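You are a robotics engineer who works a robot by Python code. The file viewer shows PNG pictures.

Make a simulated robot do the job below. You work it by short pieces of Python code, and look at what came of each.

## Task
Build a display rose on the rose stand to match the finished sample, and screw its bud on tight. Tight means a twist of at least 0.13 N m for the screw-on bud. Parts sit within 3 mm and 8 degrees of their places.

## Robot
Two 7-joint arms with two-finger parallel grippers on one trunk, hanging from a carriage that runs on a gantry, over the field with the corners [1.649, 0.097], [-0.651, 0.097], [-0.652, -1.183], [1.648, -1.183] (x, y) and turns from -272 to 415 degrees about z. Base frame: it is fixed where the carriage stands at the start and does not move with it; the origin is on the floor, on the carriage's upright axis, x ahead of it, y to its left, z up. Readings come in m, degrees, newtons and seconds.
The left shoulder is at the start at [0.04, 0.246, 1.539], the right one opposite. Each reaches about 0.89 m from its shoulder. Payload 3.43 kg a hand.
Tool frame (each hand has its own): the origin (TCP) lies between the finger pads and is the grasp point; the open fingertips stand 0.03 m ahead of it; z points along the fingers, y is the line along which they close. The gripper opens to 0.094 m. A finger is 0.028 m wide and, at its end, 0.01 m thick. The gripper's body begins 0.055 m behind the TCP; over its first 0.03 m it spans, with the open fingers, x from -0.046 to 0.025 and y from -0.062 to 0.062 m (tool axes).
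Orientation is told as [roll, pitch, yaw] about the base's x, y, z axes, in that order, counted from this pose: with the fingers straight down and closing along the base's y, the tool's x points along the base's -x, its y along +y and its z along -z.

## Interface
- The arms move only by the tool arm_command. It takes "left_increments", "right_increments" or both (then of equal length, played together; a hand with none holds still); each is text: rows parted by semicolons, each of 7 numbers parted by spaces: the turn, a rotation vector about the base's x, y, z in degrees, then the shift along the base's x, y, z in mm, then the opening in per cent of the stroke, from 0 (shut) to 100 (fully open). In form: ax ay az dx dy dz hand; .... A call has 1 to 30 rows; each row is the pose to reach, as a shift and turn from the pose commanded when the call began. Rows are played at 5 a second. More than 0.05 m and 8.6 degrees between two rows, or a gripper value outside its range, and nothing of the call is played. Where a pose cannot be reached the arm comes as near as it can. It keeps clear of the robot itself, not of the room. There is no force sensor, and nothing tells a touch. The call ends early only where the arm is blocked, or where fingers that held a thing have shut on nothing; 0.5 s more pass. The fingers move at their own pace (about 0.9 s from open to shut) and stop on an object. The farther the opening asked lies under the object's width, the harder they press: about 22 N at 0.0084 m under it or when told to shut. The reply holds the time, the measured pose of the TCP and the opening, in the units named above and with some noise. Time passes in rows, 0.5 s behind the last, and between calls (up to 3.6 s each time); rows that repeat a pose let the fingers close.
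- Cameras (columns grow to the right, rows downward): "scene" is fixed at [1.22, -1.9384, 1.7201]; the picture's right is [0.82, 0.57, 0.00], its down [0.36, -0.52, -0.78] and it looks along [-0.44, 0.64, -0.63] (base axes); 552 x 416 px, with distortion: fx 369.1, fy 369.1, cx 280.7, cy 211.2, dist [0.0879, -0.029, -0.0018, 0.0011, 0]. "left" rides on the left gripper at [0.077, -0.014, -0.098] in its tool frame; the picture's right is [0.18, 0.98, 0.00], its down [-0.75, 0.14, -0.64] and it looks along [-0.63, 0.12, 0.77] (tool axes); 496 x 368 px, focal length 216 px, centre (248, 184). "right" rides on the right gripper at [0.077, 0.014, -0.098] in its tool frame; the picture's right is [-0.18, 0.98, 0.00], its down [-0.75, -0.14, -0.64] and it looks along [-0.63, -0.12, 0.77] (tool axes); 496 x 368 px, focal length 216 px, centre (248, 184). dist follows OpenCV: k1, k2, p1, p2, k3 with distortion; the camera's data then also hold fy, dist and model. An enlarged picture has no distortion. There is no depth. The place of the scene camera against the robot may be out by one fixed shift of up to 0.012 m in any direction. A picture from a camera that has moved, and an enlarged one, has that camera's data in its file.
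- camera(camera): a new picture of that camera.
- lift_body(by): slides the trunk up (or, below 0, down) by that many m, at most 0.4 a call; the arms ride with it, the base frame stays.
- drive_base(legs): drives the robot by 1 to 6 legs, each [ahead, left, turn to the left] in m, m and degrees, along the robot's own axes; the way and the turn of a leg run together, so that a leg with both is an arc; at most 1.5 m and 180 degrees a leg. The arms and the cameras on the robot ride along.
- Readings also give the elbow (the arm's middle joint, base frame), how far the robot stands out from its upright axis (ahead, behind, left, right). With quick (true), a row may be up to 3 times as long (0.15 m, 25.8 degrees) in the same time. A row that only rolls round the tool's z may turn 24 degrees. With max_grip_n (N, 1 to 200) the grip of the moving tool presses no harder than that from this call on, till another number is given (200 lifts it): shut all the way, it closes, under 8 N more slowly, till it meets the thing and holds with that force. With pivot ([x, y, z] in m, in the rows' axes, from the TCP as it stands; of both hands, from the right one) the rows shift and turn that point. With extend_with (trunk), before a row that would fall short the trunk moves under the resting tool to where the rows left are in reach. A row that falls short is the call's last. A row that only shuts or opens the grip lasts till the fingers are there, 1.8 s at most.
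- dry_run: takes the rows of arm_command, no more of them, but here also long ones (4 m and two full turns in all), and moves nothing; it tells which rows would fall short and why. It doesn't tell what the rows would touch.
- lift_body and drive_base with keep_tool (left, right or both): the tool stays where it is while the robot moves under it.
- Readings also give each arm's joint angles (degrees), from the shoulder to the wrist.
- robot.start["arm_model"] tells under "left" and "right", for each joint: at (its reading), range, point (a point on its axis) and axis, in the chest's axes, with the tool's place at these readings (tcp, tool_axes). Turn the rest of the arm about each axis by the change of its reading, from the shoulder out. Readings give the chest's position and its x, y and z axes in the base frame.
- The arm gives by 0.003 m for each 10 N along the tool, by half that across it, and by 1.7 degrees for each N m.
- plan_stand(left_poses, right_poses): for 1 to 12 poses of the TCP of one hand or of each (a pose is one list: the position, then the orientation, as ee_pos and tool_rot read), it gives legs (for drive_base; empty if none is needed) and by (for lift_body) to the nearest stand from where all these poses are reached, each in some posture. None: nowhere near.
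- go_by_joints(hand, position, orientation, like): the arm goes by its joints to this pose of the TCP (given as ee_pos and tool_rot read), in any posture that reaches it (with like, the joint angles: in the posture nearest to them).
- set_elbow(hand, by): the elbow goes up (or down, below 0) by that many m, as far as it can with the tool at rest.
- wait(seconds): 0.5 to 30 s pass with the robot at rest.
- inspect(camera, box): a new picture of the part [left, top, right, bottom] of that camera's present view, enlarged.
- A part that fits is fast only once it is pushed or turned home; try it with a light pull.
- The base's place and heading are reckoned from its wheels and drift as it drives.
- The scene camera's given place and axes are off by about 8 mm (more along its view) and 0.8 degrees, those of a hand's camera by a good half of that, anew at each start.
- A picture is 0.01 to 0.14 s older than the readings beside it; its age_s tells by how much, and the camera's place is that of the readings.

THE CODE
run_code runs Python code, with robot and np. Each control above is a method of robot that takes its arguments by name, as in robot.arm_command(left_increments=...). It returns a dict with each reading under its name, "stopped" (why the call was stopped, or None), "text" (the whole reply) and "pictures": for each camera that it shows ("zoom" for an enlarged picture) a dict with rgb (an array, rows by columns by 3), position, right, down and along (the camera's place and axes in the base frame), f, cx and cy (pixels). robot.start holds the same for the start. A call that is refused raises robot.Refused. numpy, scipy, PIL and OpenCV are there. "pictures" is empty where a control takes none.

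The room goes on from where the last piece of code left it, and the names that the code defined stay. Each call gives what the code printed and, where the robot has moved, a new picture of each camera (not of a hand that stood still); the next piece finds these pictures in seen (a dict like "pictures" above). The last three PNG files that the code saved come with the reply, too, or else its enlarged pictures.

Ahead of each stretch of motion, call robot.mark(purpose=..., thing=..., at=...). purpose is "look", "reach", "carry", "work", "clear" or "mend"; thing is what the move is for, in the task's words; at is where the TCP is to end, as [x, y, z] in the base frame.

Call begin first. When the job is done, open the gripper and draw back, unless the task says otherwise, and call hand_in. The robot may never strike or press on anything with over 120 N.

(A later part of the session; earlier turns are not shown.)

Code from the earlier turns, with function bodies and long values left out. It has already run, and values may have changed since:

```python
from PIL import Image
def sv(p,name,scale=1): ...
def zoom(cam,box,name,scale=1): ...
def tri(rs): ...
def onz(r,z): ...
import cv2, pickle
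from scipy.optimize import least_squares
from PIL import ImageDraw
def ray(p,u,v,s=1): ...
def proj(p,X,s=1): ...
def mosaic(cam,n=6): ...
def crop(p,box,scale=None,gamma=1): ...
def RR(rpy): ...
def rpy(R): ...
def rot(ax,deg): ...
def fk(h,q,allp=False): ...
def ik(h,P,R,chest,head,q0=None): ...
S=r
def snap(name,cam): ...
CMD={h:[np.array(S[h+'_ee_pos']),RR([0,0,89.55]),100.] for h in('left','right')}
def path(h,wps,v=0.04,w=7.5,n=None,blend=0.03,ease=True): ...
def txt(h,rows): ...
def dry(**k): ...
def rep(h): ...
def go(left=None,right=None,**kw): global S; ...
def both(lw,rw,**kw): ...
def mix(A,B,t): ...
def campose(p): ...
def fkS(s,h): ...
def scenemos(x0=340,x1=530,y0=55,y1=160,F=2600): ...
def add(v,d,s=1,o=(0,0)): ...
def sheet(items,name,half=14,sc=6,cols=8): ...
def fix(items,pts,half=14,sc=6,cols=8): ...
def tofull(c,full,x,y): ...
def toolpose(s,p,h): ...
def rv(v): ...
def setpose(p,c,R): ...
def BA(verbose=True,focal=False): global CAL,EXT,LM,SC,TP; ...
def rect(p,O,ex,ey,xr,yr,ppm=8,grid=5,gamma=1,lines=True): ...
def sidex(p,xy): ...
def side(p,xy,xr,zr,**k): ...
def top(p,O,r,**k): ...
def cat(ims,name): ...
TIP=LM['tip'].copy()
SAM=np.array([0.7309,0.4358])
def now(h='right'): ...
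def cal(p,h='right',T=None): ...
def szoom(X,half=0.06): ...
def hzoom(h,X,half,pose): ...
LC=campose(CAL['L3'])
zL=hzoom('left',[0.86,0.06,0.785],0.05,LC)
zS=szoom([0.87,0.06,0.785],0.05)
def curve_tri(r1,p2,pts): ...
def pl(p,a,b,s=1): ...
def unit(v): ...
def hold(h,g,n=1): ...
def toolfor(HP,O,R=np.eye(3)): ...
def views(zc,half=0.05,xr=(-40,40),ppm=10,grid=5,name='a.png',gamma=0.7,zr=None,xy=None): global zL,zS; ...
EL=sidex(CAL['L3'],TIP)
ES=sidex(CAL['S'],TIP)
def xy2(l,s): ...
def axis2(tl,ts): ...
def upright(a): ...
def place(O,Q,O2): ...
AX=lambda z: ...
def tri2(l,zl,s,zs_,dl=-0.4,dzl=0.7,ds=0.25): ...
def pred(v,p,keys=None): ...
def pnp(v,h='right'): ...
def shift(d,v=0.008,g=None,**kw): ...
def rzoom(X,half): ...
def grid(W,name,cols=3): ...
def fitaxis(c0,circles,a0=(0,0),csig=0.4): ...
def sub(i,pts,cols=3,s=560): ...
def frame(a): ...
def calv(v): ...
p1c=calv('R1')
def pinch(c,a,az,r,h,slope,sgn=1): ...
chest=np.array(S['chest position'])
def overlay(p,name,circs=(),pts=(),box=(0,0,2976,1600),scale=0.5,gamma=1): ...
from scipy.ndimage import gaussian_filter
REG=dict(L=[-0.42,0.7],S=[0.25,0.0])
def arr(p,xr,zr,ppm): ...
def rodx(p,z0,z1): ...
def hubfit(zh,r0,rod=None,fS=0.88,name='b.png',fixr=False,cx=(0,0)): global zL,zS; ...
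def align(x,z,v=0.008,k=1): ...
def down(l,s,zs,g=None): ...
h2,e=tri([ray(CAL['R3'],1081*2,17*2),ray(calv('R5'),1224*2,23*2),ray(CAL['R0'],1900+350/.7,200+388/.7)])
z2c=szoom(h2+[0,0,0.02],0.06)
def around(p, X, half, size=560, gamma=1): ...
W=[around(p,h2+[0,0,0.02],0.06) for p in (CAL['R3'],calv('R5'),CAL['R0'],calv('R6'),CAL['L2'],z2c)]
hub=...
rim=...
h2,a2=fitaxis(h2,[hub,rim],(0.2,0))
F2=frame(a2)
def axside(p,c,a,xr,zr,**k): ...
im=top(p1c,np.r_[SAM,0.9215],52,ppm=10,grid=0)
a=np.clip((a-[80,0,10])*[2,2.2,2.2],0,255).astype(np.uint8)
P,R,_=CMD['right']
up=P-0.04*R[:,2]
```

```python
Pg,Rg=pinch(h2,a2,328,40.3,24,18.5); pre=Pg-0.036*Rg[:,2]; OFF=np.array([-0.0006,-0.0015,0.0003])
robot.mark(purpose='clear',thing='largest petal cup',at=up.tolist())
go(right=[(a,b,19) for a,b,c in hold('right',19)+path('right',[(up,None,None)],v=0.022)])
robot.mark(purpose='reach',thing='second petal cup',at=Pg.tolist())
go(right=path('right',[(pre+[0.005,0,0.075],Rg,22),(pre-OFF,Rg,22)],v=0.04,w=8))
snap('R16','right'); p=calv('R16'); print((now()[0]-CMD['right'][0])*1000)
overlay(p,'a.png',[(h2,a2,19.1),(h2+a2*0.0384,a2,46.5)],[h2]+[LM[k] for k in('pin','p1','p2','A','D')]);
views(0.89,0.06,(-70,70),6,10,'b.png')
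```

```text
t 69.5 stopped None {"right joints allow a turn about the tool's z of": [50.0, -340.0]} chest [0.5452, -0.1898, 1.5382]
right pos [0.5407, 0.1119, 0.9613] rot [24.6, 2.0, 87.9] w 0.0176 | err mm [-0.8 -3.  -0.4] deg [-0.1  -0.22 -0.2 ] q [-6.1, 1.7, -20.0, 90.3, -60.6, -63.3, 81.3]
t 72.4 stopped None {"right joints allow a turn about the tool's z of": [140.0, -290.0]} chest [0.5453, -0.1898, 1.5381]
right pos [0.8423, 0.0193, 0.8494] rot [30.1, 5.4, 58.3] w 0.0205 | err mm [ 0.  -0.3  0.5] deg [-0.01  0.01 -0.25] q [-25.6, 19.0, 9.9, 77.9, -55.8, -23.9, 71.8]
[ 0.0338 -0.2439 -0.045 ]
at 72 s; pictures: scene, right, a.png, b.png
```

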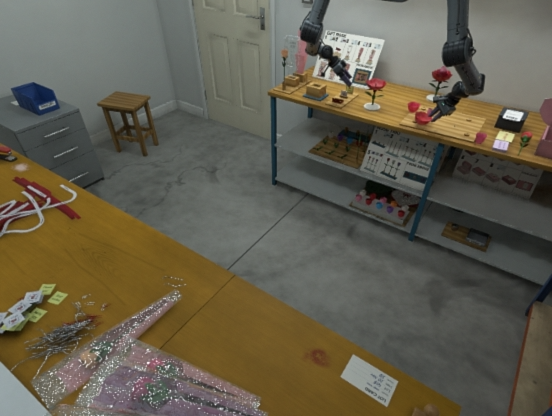

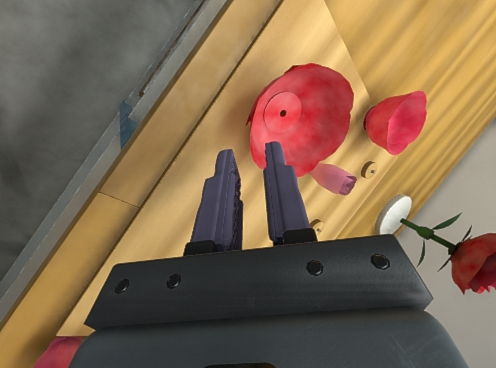

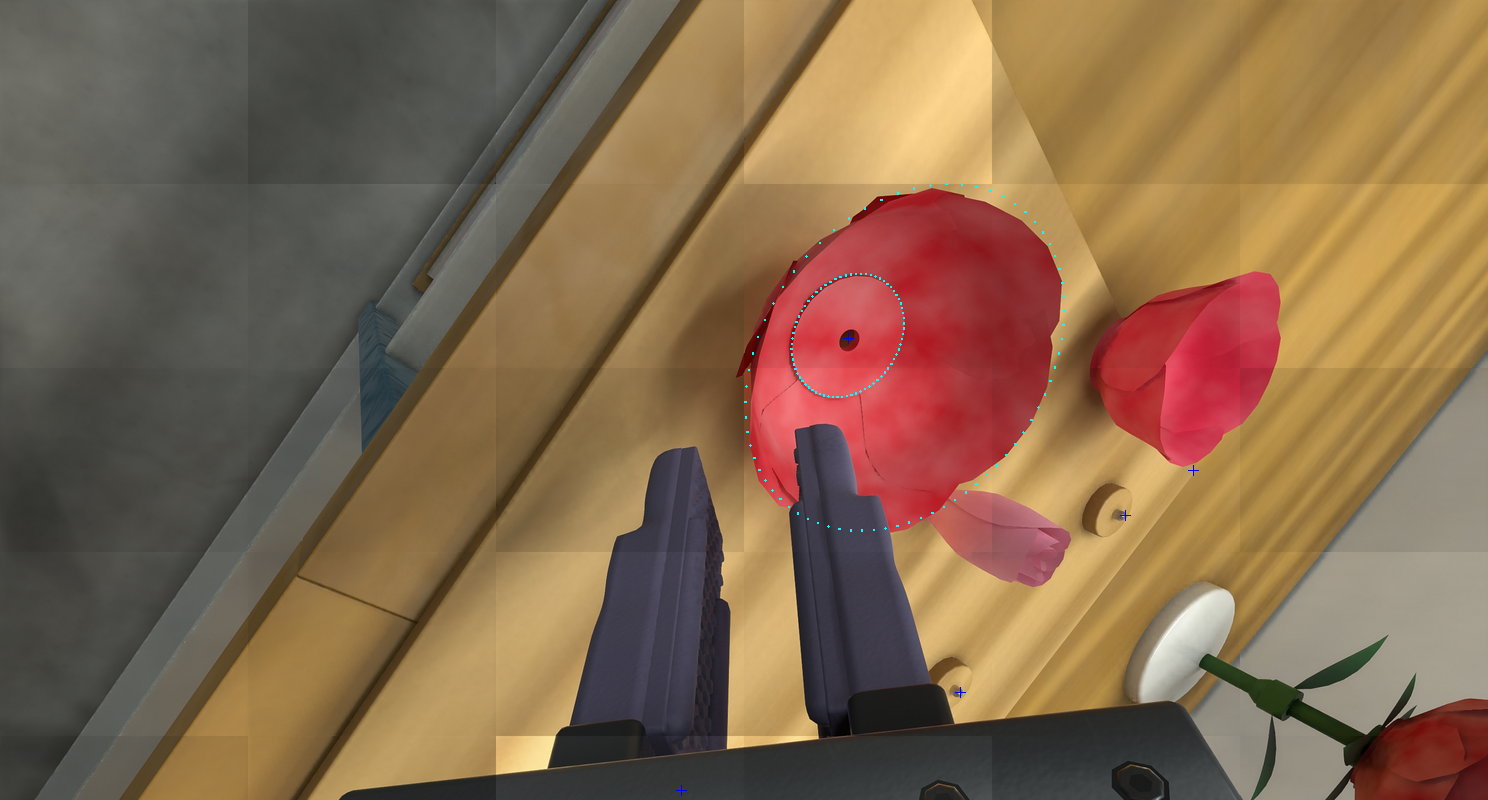

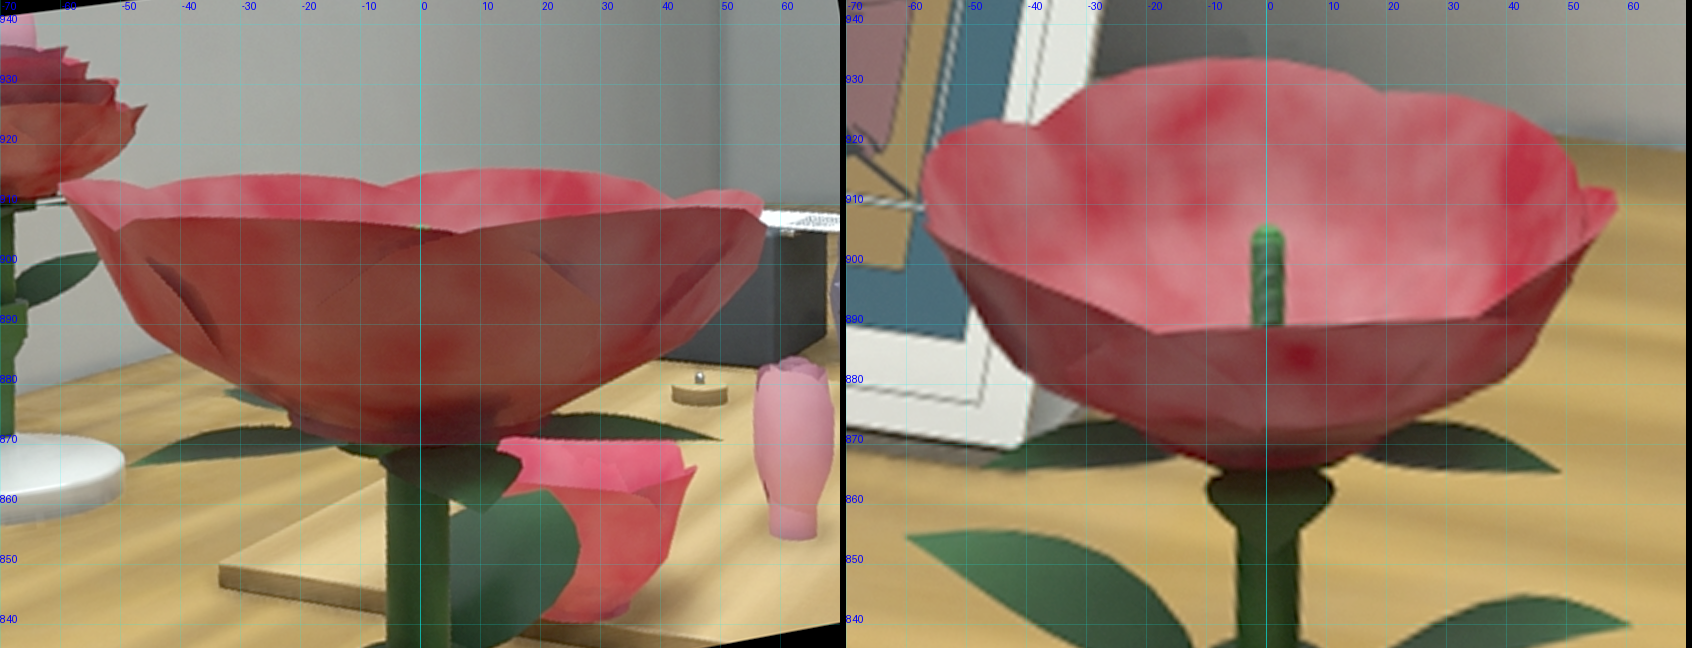

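```python
OFF=np.array([-0.0003,-0.0008,0.0002])
rows=path('right',[(Pg-OFF,Rg,20)],v=0.016)
go(right=rows+[(rows[-1][0],rows[-1][1],0)])
snap('R17','right'); p=calv('R17'); print((now()[0]-CMD['right'][0])*1000)
overlay(p,'a.png',[(h2,a2,19.1),(h2+a2*0.0384,a2,46.5)],[h2]+[LM[k] for k in('p1','p2','A','D')]);
z=szoom(h2+[0,0,0.02],0.06); overlay(z,'b.png',[(h2+a2*0.0384,a2,46.5)],box=(0,0,552,416),scale=1.5);
```

```text
t 74.2 stopped None {"right joints allow a turn about the tool's z of": [150.0, -330.0]} chest [0.5452, -0.1898, 1.538]
right pos [0.8227, 0.0234, 0.8184] rot [30.1, 5.4, 58.4] w 0.0071 | err mm [-2.3 -2.5  0.4] deg [-0.01  0.01 -0.15] q [-21.8, 17.2, 6.7, 70.3, -51.2, -22.7, 67.0]
[-1.2585 -1.477  -0.3596]
at 74 s; pictures: scene, right, a.png, b.png
```

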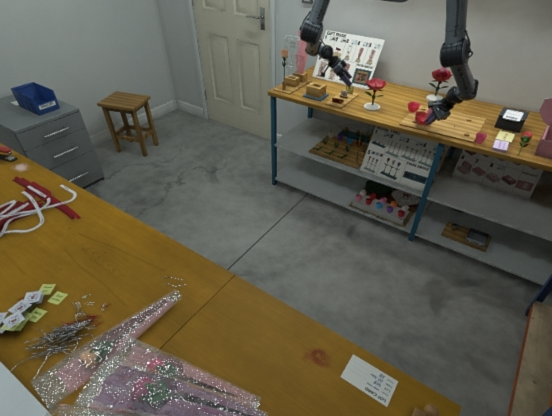

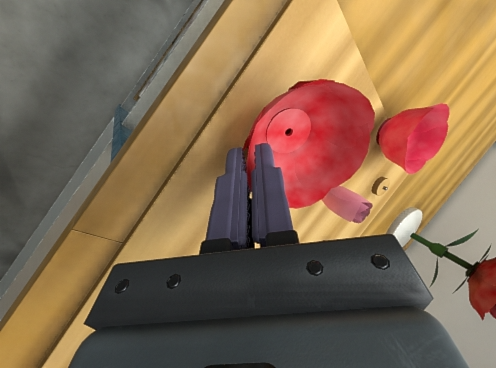

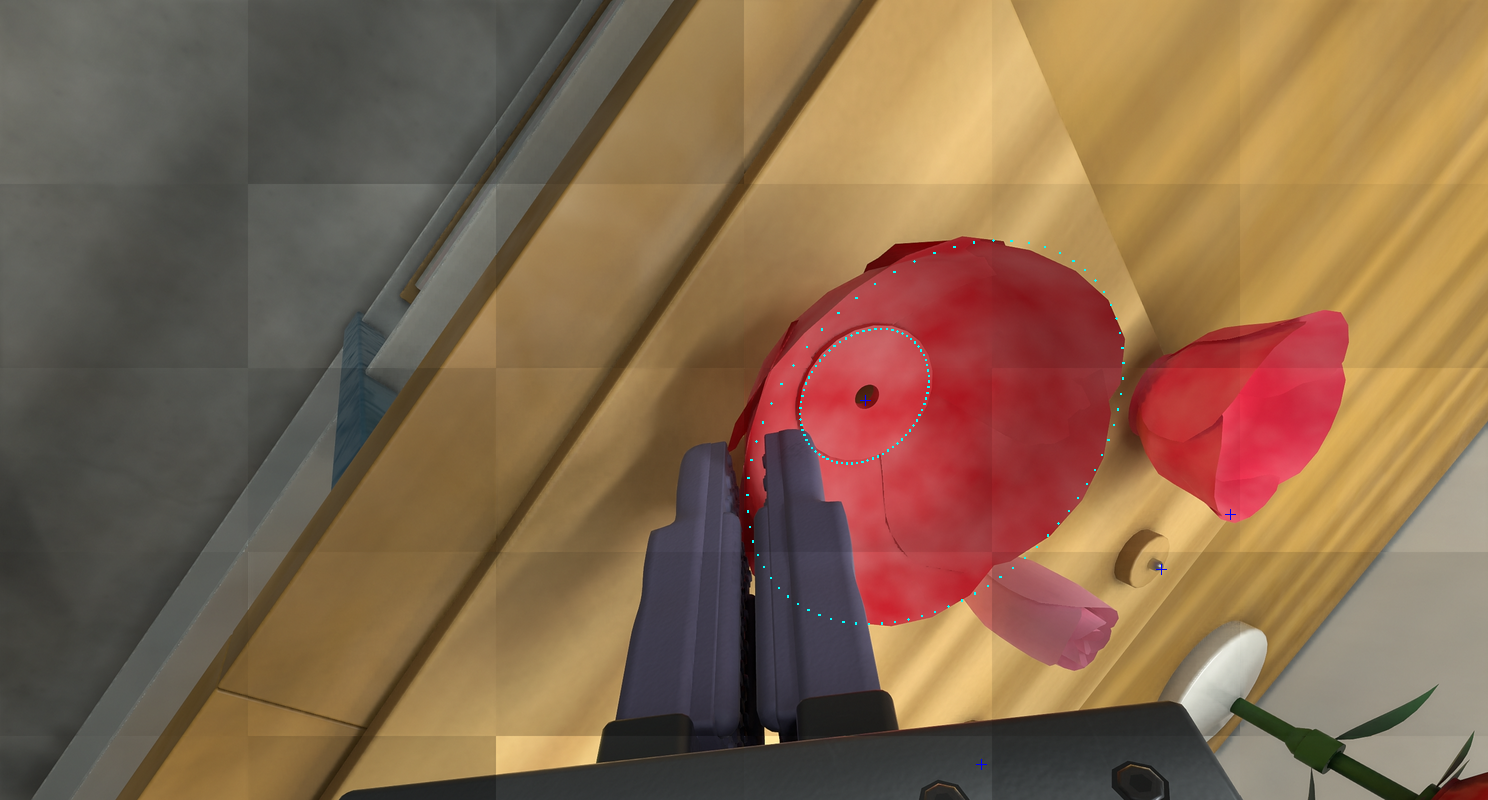

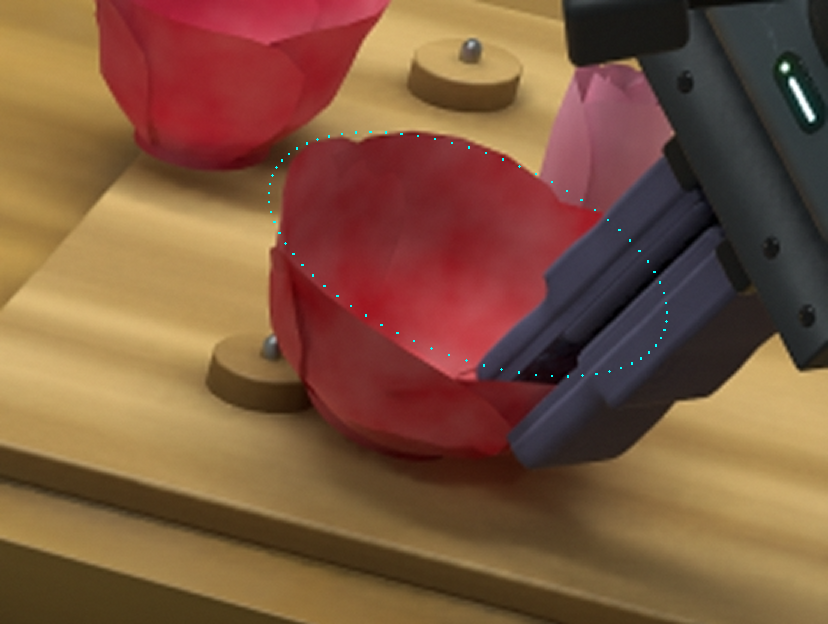

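```python
T=now(); HP=(T[1].T@(h2-0.005*a2-T[0]),T[1].T@F2); Pf,Rf=toolfor(HP,AX(0.922),rot('z',1))
OFF=np.array([-0.0008,-0.0018,0.0003]); P=CMD['right'][0]
rows=path('right',[(P+[0,-0.003,0.09],None,None),(Pf+[0.13,-0.025,0.018],Rf,None),(Pf+[0.02,0,0.012],Rf,None),(Pf-OFF,Rf,None)],v=0.034,w=7.5,blend=0.02)
for P_,R_,g in rows: print((P_+R_@HP[0]).round(3))
r=dry(right=rows)
if 'every row' in r['text']:
    robot.mark(purpose='carry',thing='second petal cup',at=(Pf-[0,0,0.034]).tolist())
    go(right=rows)
    views(0.93,0.06,(-70,70),6,10,'a.png')
    snap('R18','right')
    x=hubfit(922,19,rod=None)
```

```text
[0.772 0.054 0.786]
[0.772 0.053 0.812]
[0.772 0.052 0.844]
[0.76  0.054 0.867]
[0.732 0.06  0.88 ]
[0.705 0.065 0.891]
[0.677 0.071 0.903]
[0.65  0.077 0.915]
[0.623 0.083 0.927]
[0.595 0.089 0.938]
[0.564 0.096 0.938]
[0.532 0.103 0.937]
[0.5   0.11  0.935]
[0.476 0.115 0.929]
[0.465 0.116 0.922]
every row is in reach
t 77.7 stopped None {"right joints allow a turn about the tool's z of": [90.0, -360.0]} chest [0.5453, -0.1899, 1.5385]
right pos [0.5045, 0.0869, 0.9779] rot [18.5, 0.1, 58.9] w 0.007 | err mm [-2.2 -2.4 -0.5] deg [-0.07  0.03  0.1 ] q [-9.6, 8.6, -44.5, 100.9, -11.3, -69.7, 86.9]
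offL 0.26 offS 0.29 z 922.97 tiltL 0.0 tiltS 0.0 r 19.08 dzS 0.00 med res 0.467
at 78 s; pictures: scene, right, a.png, b.png
```

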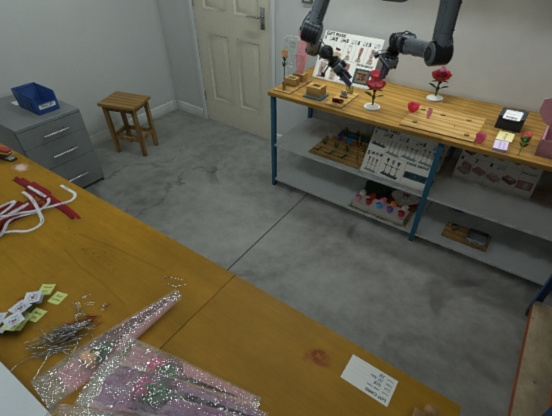

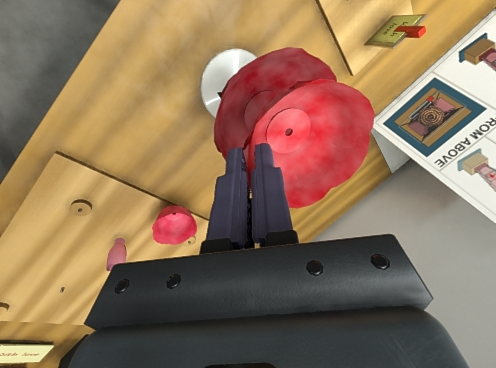

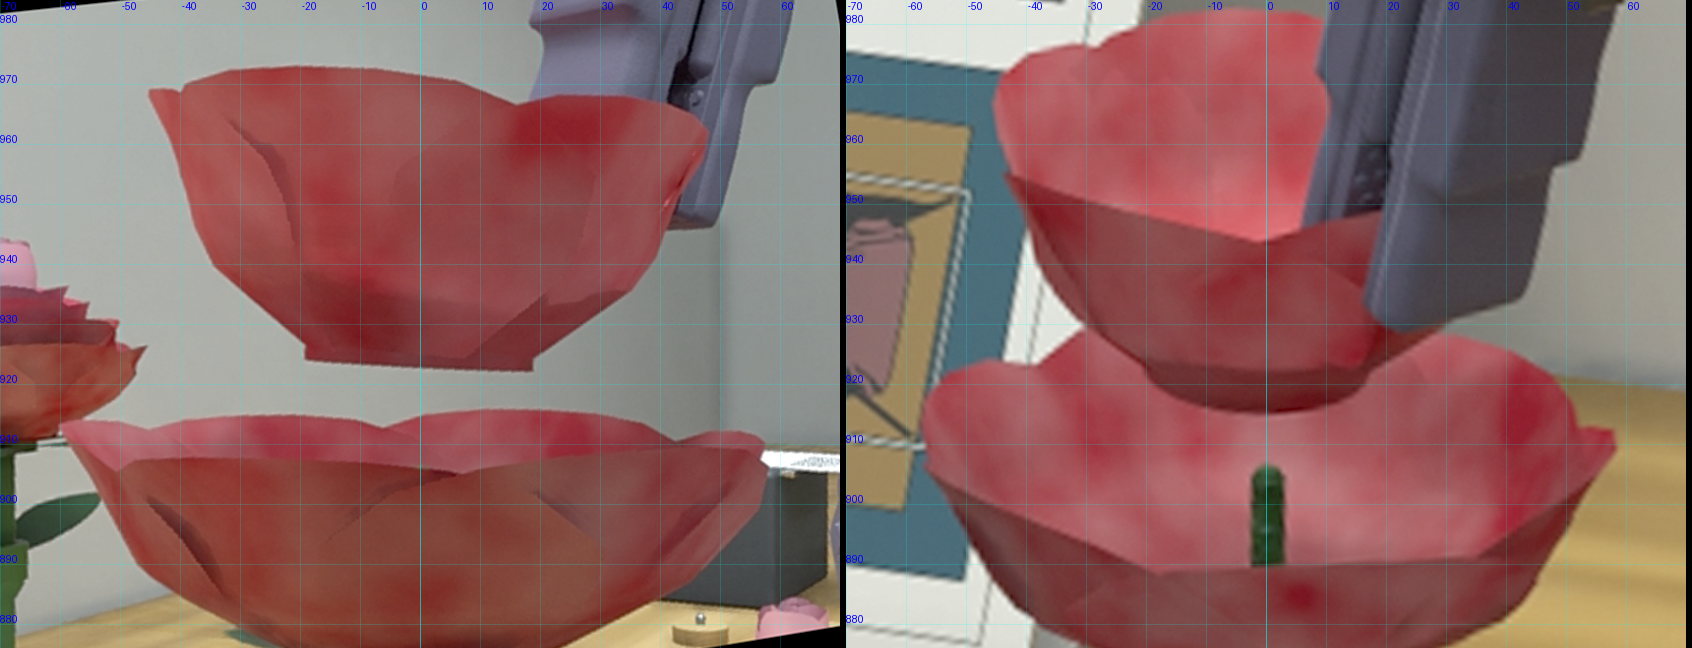

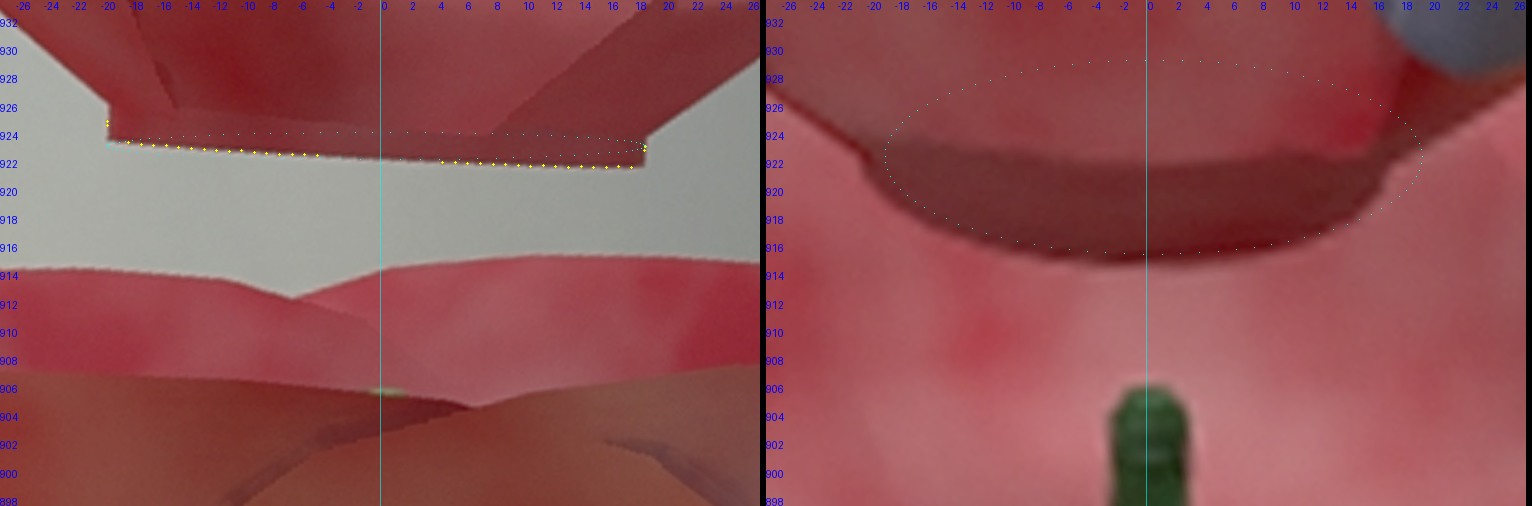

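```python
from scipy.ndimage import map_coordinates
def stemx():
    p=hzoom('left',AX(0.80),0.03,LC); a=arr(p,(-8,8),(797,808),20).mean(0); g=np.abs(np.gradient(gaussian_filter(a[:,0],2))); out=[]
    for lo,hi in((20,80),(235,295)):
        i=lo+np.argmax(g[lo:hi]); j=np.arange(i-8,i+9); out.append((j*g[j]**2).sum()/(g[j]**2).sum()/20-8)
    return np.mean(out)
def hubfit2(x0,fixr=False,name='b.png',hs=1.6,minL=0,minS=0,fixt=False,sw=(1.4,0.8,0.6),use='LS'):
    global zL,zS
    x=np.array(list(x0[:6])+[0.]); zh,r0=x[2],x[5]; REG['L'][0]=stemx()
    X=AX(zh/1000); zL=hzoom('left',X,0.03,LC); zS=szoom(X,0.05); ppm=16; xr=(-r0-8,r0+8); zr=(zh-18,zh+14)
    VW={'L':(zL,EL,minL),'S':(zS,ES,minS)}; IM={k:gaussian_filter(arr(VW[k][0],xr,zr,ppm),(1.5,1.5,0)) for k in VW}
    def to2(key,C):
        p,E,_=VW[key]; nrm=np.cross([0,0,1],E); o=p['position']; Y=o+(C-o)*(((AX(0)-o)@nrm)/((C-o)@nrm))[:,None]
        return np.c_[(Y-AX(0))@E*1000+REG[key][0],Y[:,2]*1000+REG[key][1]]
    def model(x,key,dt=0):
        p,E,_=VW[key]; a=axis2(x[3],x[4]); c=AX(x[2]/1000)+xy2(x[0],x[1])/1000; u=unit(np.cross(c-p['position'],a)); w=np.cross(u,a)*np.sign((p['position']-c)@a)
        t=np.radians(np.linspace(12,168,53))+dt; C=c+x[5]/1000*(np.outer(np.cos(t),u)+np.outer(np.sin(t),w)); h=np.linspace(0.6,hs,4)/1000+dt/100
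        return to2(key,np.r_[C,c+u*x[5]/1000+np.outer(h,a),c-u*x[5]/1000+np.outer(h,a)])
    for wdt in sw:
        D={}
        for key in use:
            P=model(x,key); Tn=model(x,key,1e-3)-P; Nn=np.c_[Tn[:,1],-Tn[:,0]]; Nn/=np.linalg.norm(Nn,axis=1)[:,None]; s=np.arange(-wdt-.4,wdt+.4,0.04); Q=[];ok=[]
            for p_,n_ in zip(P,Nn):
                L=p_+s[:,None]*n_; pr=np.stack([map_coordinates(IM[key][...,c],[(zr[1]-L[:,1])*ppm,(L[:,0]-xr[0])*ppm],order=1) for c in range(3)],1); g=np.linalg.norm(np.gradient(pr,axis=0),axis=1)
                k=10+np.argmax(g[10:-10]); j=np.arange(k-9,k+10); Q.append(p_+n_*(s[j]*g[j]**2).sum()/(g[j]**2).sum()); ok.append(g[k]>0.35 and 10<k<len(s)-11 and abs(p_[0])>3.6 and p_[1]>VW[key][2])
            D[key]=(np.array(Q),Nn,np.array(ok))
        def f(x):
            return np.r_[np.concatenate([((model(x,k)-D[k][0])*D[k][1]).sum(1)[D[k][2]]*(1 if k=='L' else .6)+(x[6]*D[k][1][D[k][2],1]*.6 if k=='S' else 0) for k in use]),x[6]*0.5,(x[5]-r0)*(10 if fixr else 0),(x[3:5]-x0[3:5])*(1 if fixt else 0.001)]
        sol=least_squares(lambda y:f(x+y),np.zeros(7),loss='soft_l1',f_scale=0.07,jac='3-point'); x=x+sol.x
    print('stem %.2f |'%REG['L'][0],'offL %.2f offS %.2f z %.2f tiltL %.1f tiltS %.1f r %.2f dzS %.2f'%tuple(x),'med res',np.median(np.abs(sol.fun)).round(3)); ims=[]
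    for key in 'LS':
        k=700/(xr[1]-xr[0]); im=side(VW[key][0],TIP,xr,zr,ppm=k,grid=2,gamma=.7,lines=False); d=ImageDraw.Draw(im)
        if key in use:
            for a,b in D[key][0][D[key][2]]: u,v=(a-xr[0])*k,(zr[1]-b)*k; d.ellipse([u-1,v-1,u+1,v+1],fill=(255,255,0))
        for a,b in model(x,key): d.point([(a-xr[0])*k,(zr[1]-b)*k],fill=(0,255,255))
        ims.append(im)
    cat(ims,name); return x
x=hubfit2([0.26,-1.6,922.2,3,2,19])
```

```text
stem -0.25 | offL -0.08 offS -2.03 z 922.60 tiltL 2.8 tiltS 2.0 r 18.97 dzS 0.34 med res 0.022
at 78 s; pictures: b.png
```

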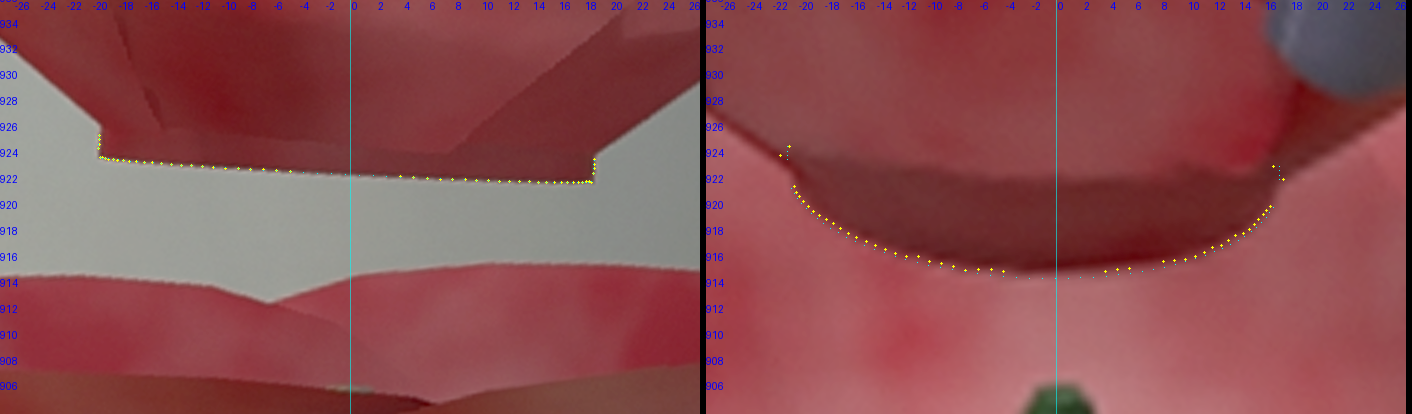

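```python
align(x,0.909,v=0.006,k=0.85)
x=hubfit2([0,0,909.4,0,0,18.97],fixr=True,minL=907.6)
```

```text
t 79.0 stopped None {"right joints allow a turn about the tool's z of": [90.0, -360.0]} chest [0.5452, -0.1898, 1.5383]
right pos [0.5058, 0.0905, 0.9663] rot [15.1, 0.1, 58.8] w 0.007 | err mm [ 0.3 -1.3 -1.3] deg [-0.09 -0.08 -0.  ] q [-7.8, 7.4, -45.2, 97.7, -10.5, -72.1, 86.8]
stem -0.69 | offL 1.19 offS 1.44 z 908.69 tiltL -0.2 tiltS -0.6 r 18.97 dzS 0.24 med res 0.034
at 79 s; pictures: scene, right, b.png
```

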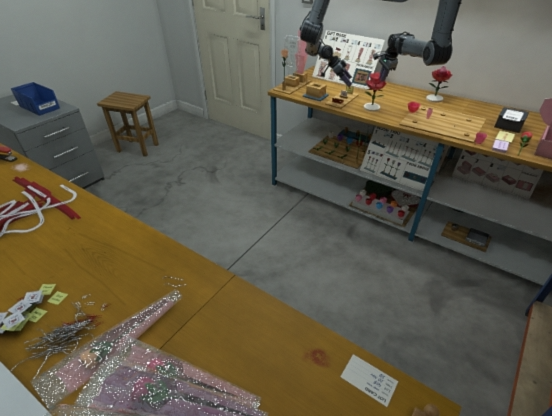

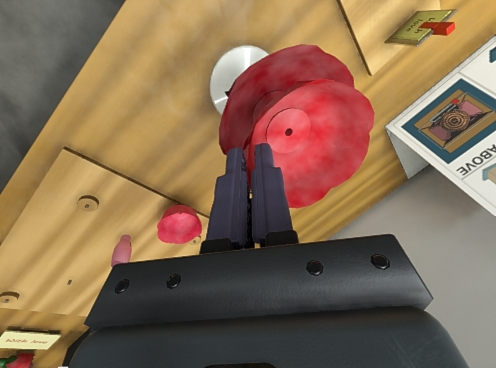

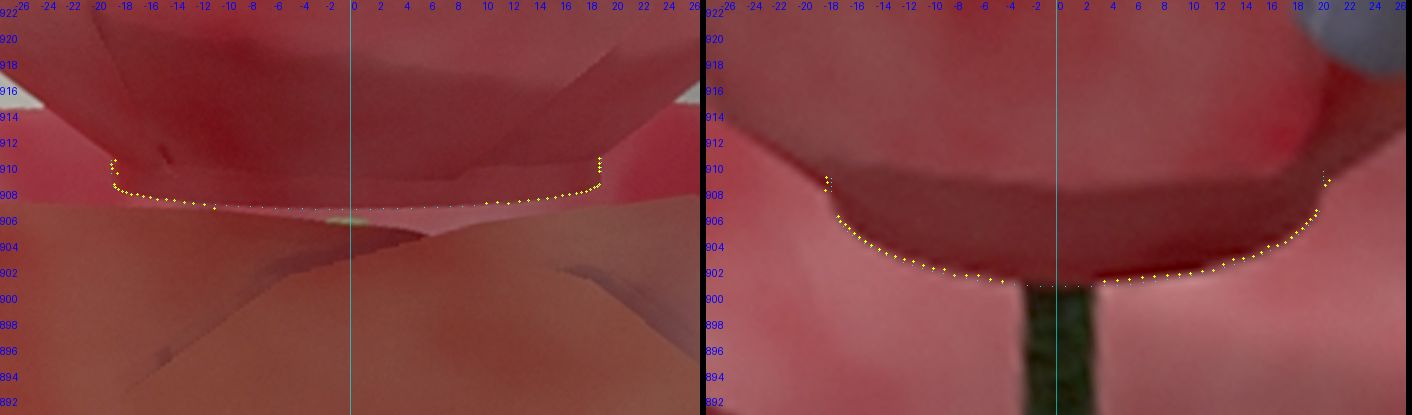

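```python
def wait(s):
    global S
    S=robot.wait(seconds=s)
wait(0.6)
x=hubfit2([0.6,0.7,908.8,0,0,18.97],fixr=True,minL=907.6)
```

```text
stem -0.52 | offL 1.25 offS 0.76 z 909.07 tiltL -0.1 tiltS -0.3 r 18.97 dzS 0.33 med res 0.02
at 80 s; pictures: scene, b.png
```

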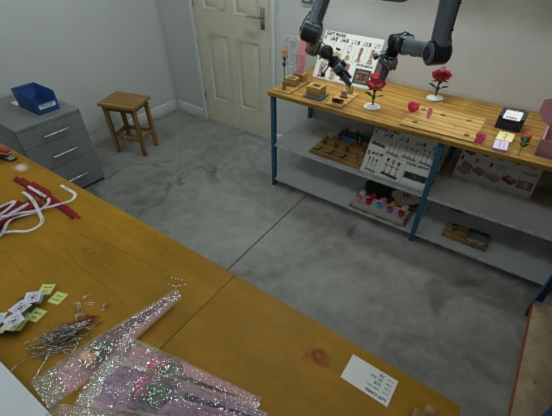

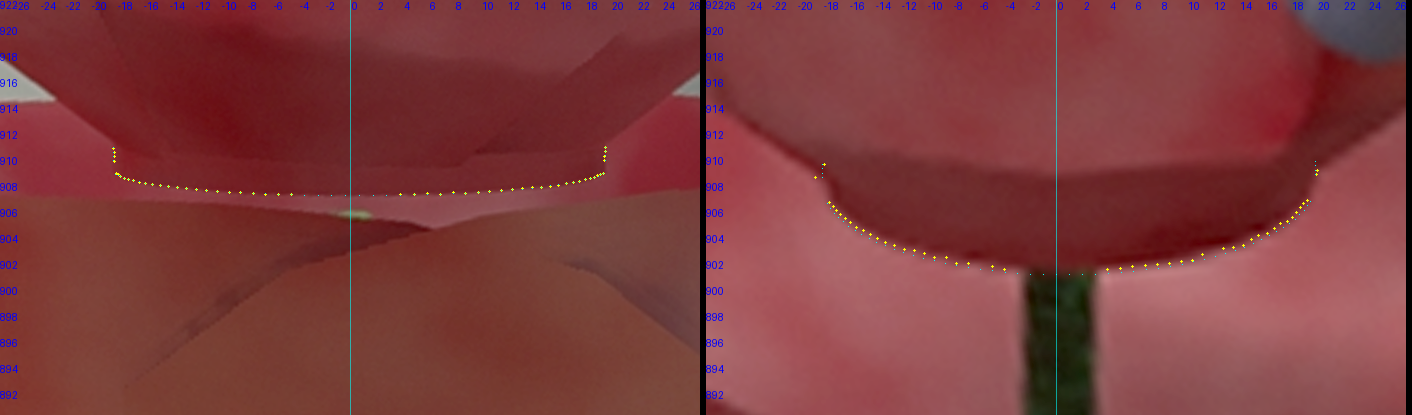

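```python
down(-1.15,-0.7,(0.5,1.8,3.5,5.5,7.5,9))
zR=rzoom(AX(0.904),0.025); sv(zR,'a.png',1.5)
views(0.92,0.05,(-60,60),6,10,'b.png')
```

```text
t 81.2 stopped None {"right joints allow a turn about the tool's z of": [90.0, -360.0]} chest [0.5452, -0.1898, 1.5382]
right pos [0.5032, 0.0917, 0.9592] rot [15.0, 0.1, 58.8] w 0.007 | err mm [-1.2 -0.8  0.6] deg [-0.14 -0.16 -0.  ] q [-7.2, 7.2, -45.8, 95.9, -9.9, -70.9, 86.7]
at 81 s; pictures: scene, right, a.png, b.png
```

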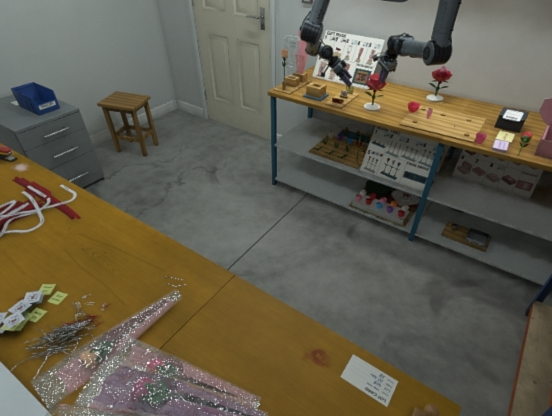

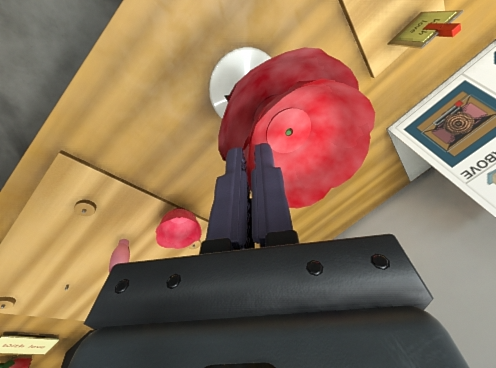

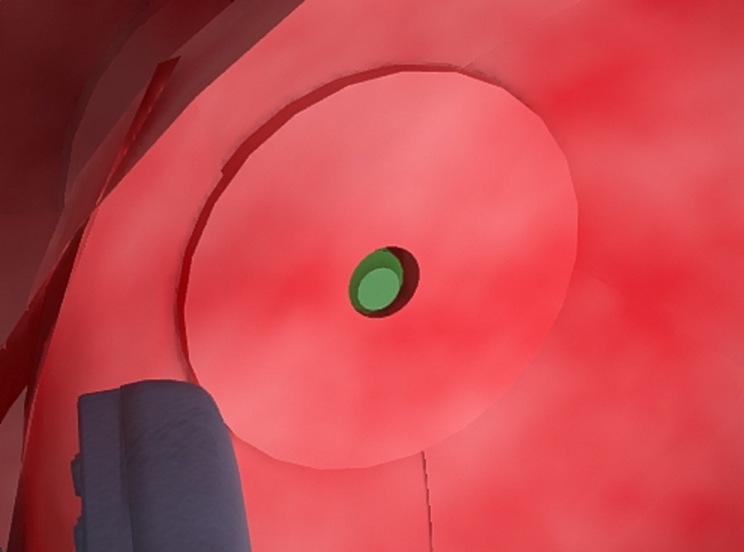

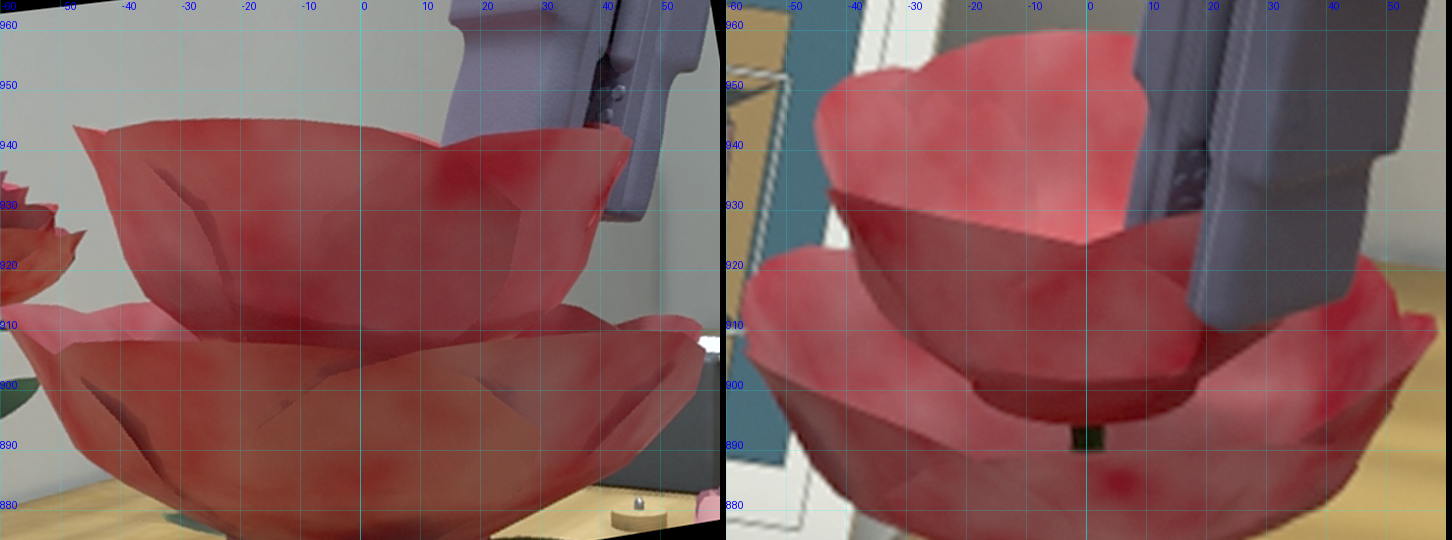

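```python
down(0.2,0.15,(1.5,4,7,9.5,11))
zR=rzoom(AX(0.898),0.025); sv(zR,'a.png',1.2)
views(0.91,0.05,(-60,60),6,10,'b.png')
h3,e=tri([ray(CAL['R2'],1062.5*2,58*2),ray(calv('R15'),288*2,587*2)]); print(h3,e)
z3c=szoom(h3+[0,0,0.02],0.05)
W=[around(p,h3+[0,0,0.02],0.048) for p in (CAL['R2'],calv('R15'),calv('R16'),calv('R12'),CAL['L3'],z3c)]
grid(W,'c.png')
```

```text
t 82.5 stopped None {"right joints allow a turn about the tool's z of": [80.0, -360.0]} chest [0.5452, -0.1898, 1.5383]
right pos [0.5028, 0.0912, 0.948] rot [15.1, 0.1, 58.8] w 0.007 | err mm [-1.8 -1.2  0.4] deg [-0.09 -0.08 -0.  ] q [-6.9, 7.1, -46.0, 94.0, -9.5, -69.0, 86.5]
[0.6852 0.1748 0.7742] [0.0002187472459752312, 0.0002187472459752879]
at 83 s; pictures: scene, right, a.png, b.png, c.png
```

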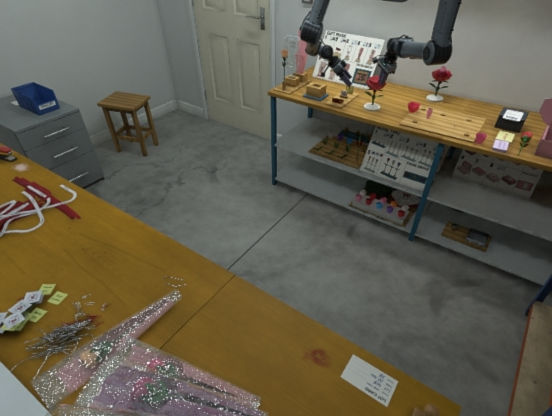

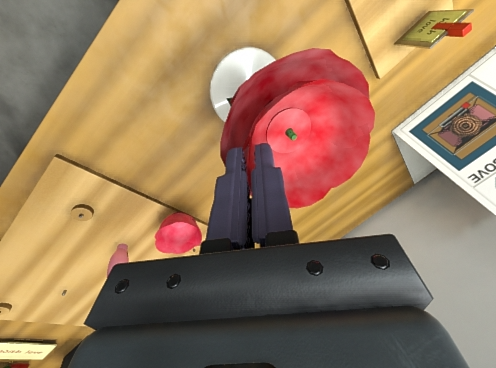

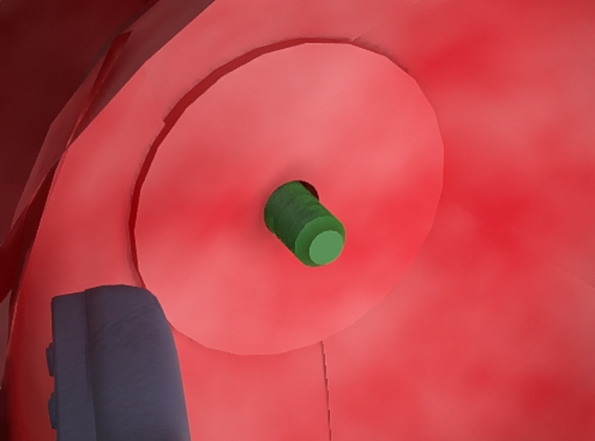

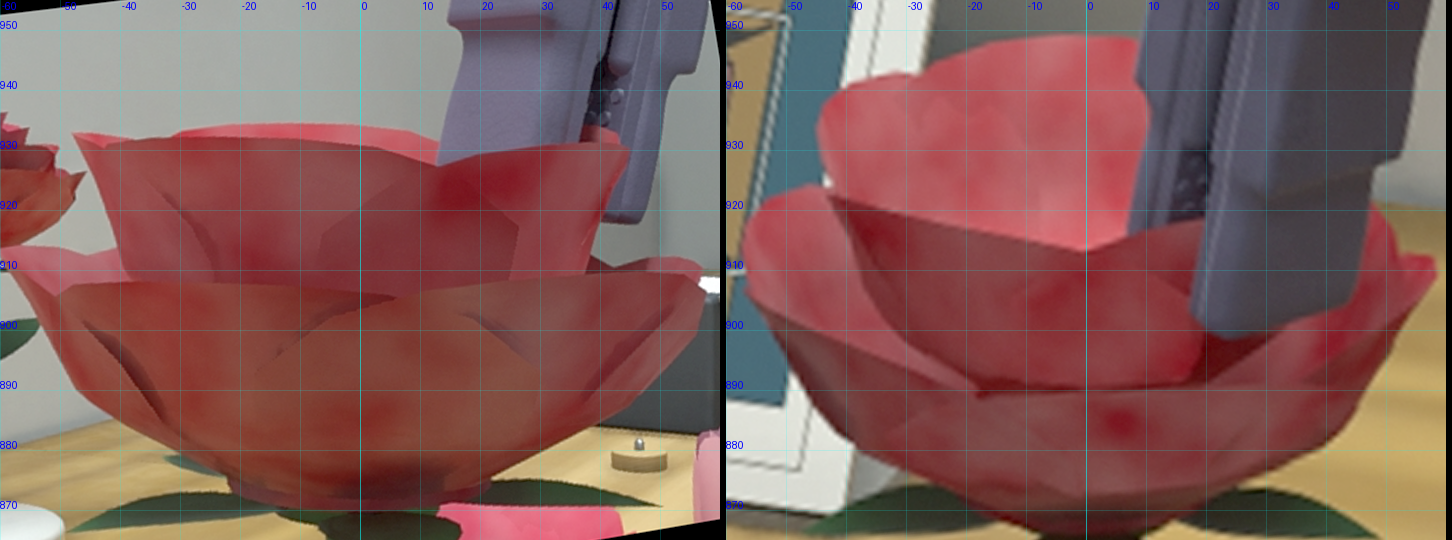

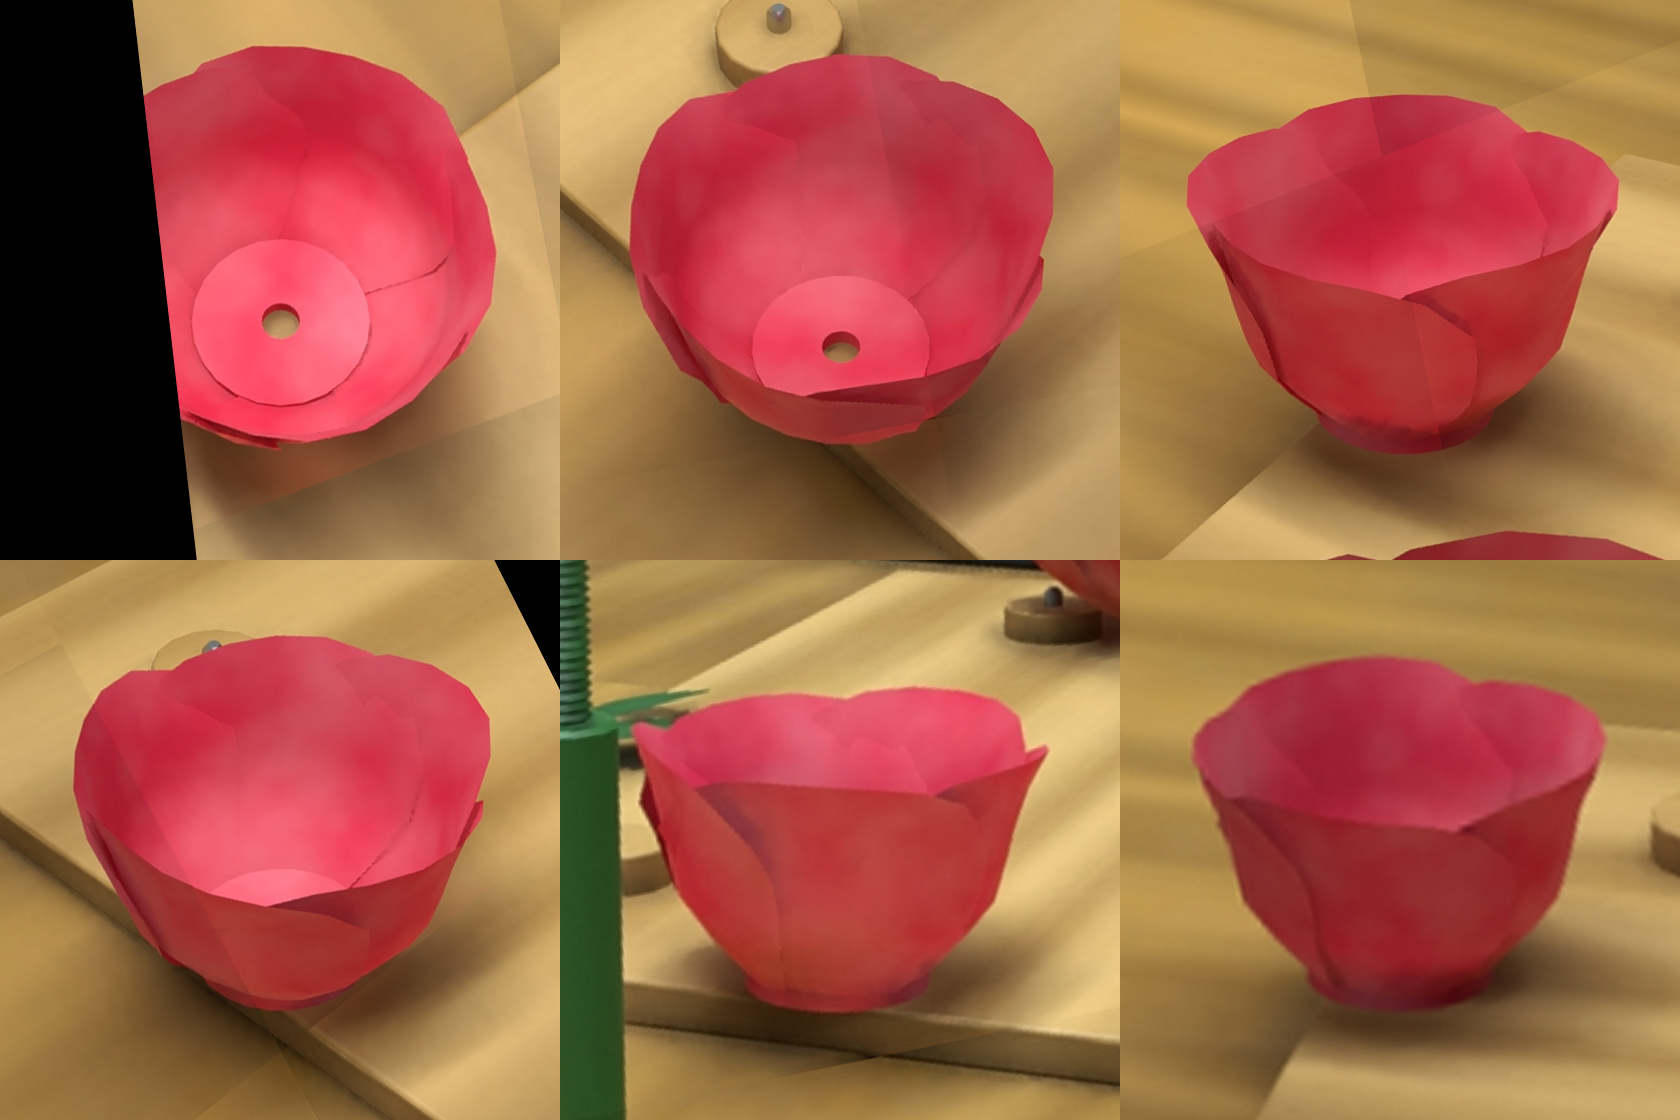

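```python
hub=(0,16,0.3,[sub(0,[(280,239),(330,254),(362,287),(370,325),(352,372),(300,404),(250,401),(208,368),(191,320),(215,266)]),sub(1,[(752,350),(775,303),(840,275),(900,297),(929,350)])])
rim=(40,35,0.9,[sub(0,[(252,47),(350,55),(440,104),(484,205),(496,257),(490,308),(400,411),(310,440),(220,425),(160,88)]),sub(1,[(845,55),(772,68),(995,98),(1053,165),(1000,345),(940,375),(760,388),(685,340),(630,240),(645,150),(690,100)]),sub(2,[(1420,94),(1330,107),(1575,142),(1618,182),(1550,261),(1320,278),(1240,250),(1188,182),(1240,137)]),sub(3,[(280,636),(210,651),(440,665),(490,717),(430,868),(200,893),(130,862),(74,780),(100,690)]),sub(4,[(780,693),(920,686),(1000,702),(1047,747),(820,787),(633,725)]),sub(5,[(1370,656),(1280,673),(1560,695),(1605,740),(1540,805),(1360,822),(1194,745)])])
h3,a3=fitaxis(h3,[hub,rim]); F3=frame(a3)
cat([axside(CAL['L3'],h3,a3,(-45,45),(-15,50),ppm=8,gamma=.7),axside(z3c,h3,a3,(-45,45),(-15,50),ppm=8,gamma=.7)],'a.png')
def enh(im): return Image.fromarray(np.clip((np.array(im).astype(float)-[80,0,10])*[2,2.2,2.2],0,255).astype(np.uint8))
cat([rect(CAL['R2'],h3+a3*0.040,F3[:,0],F3[:,1],(-42,42),(-42,42),ppm=6.5,grid=10),rect(calv('R15'),h3+a3*0.040,F3[:,0],F3[:,1],(-42,42),(-42,42),ppm=6.5,grid=10),enh(top(p1c,np.r_[SAM+[-0.0008,0.0012],0.9285],42,ppm=6.5,grid=10,lines=False))],'b.png')
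```

```text
c [0.6852 0.1748 0.774 ] axis [ 0.0043 -0.0062  1.    ] tilt 0.4 h,r [-0.  15.9 38.6 35.5] rms 0.9
at 83 s; pictures: a.png, b.png
```

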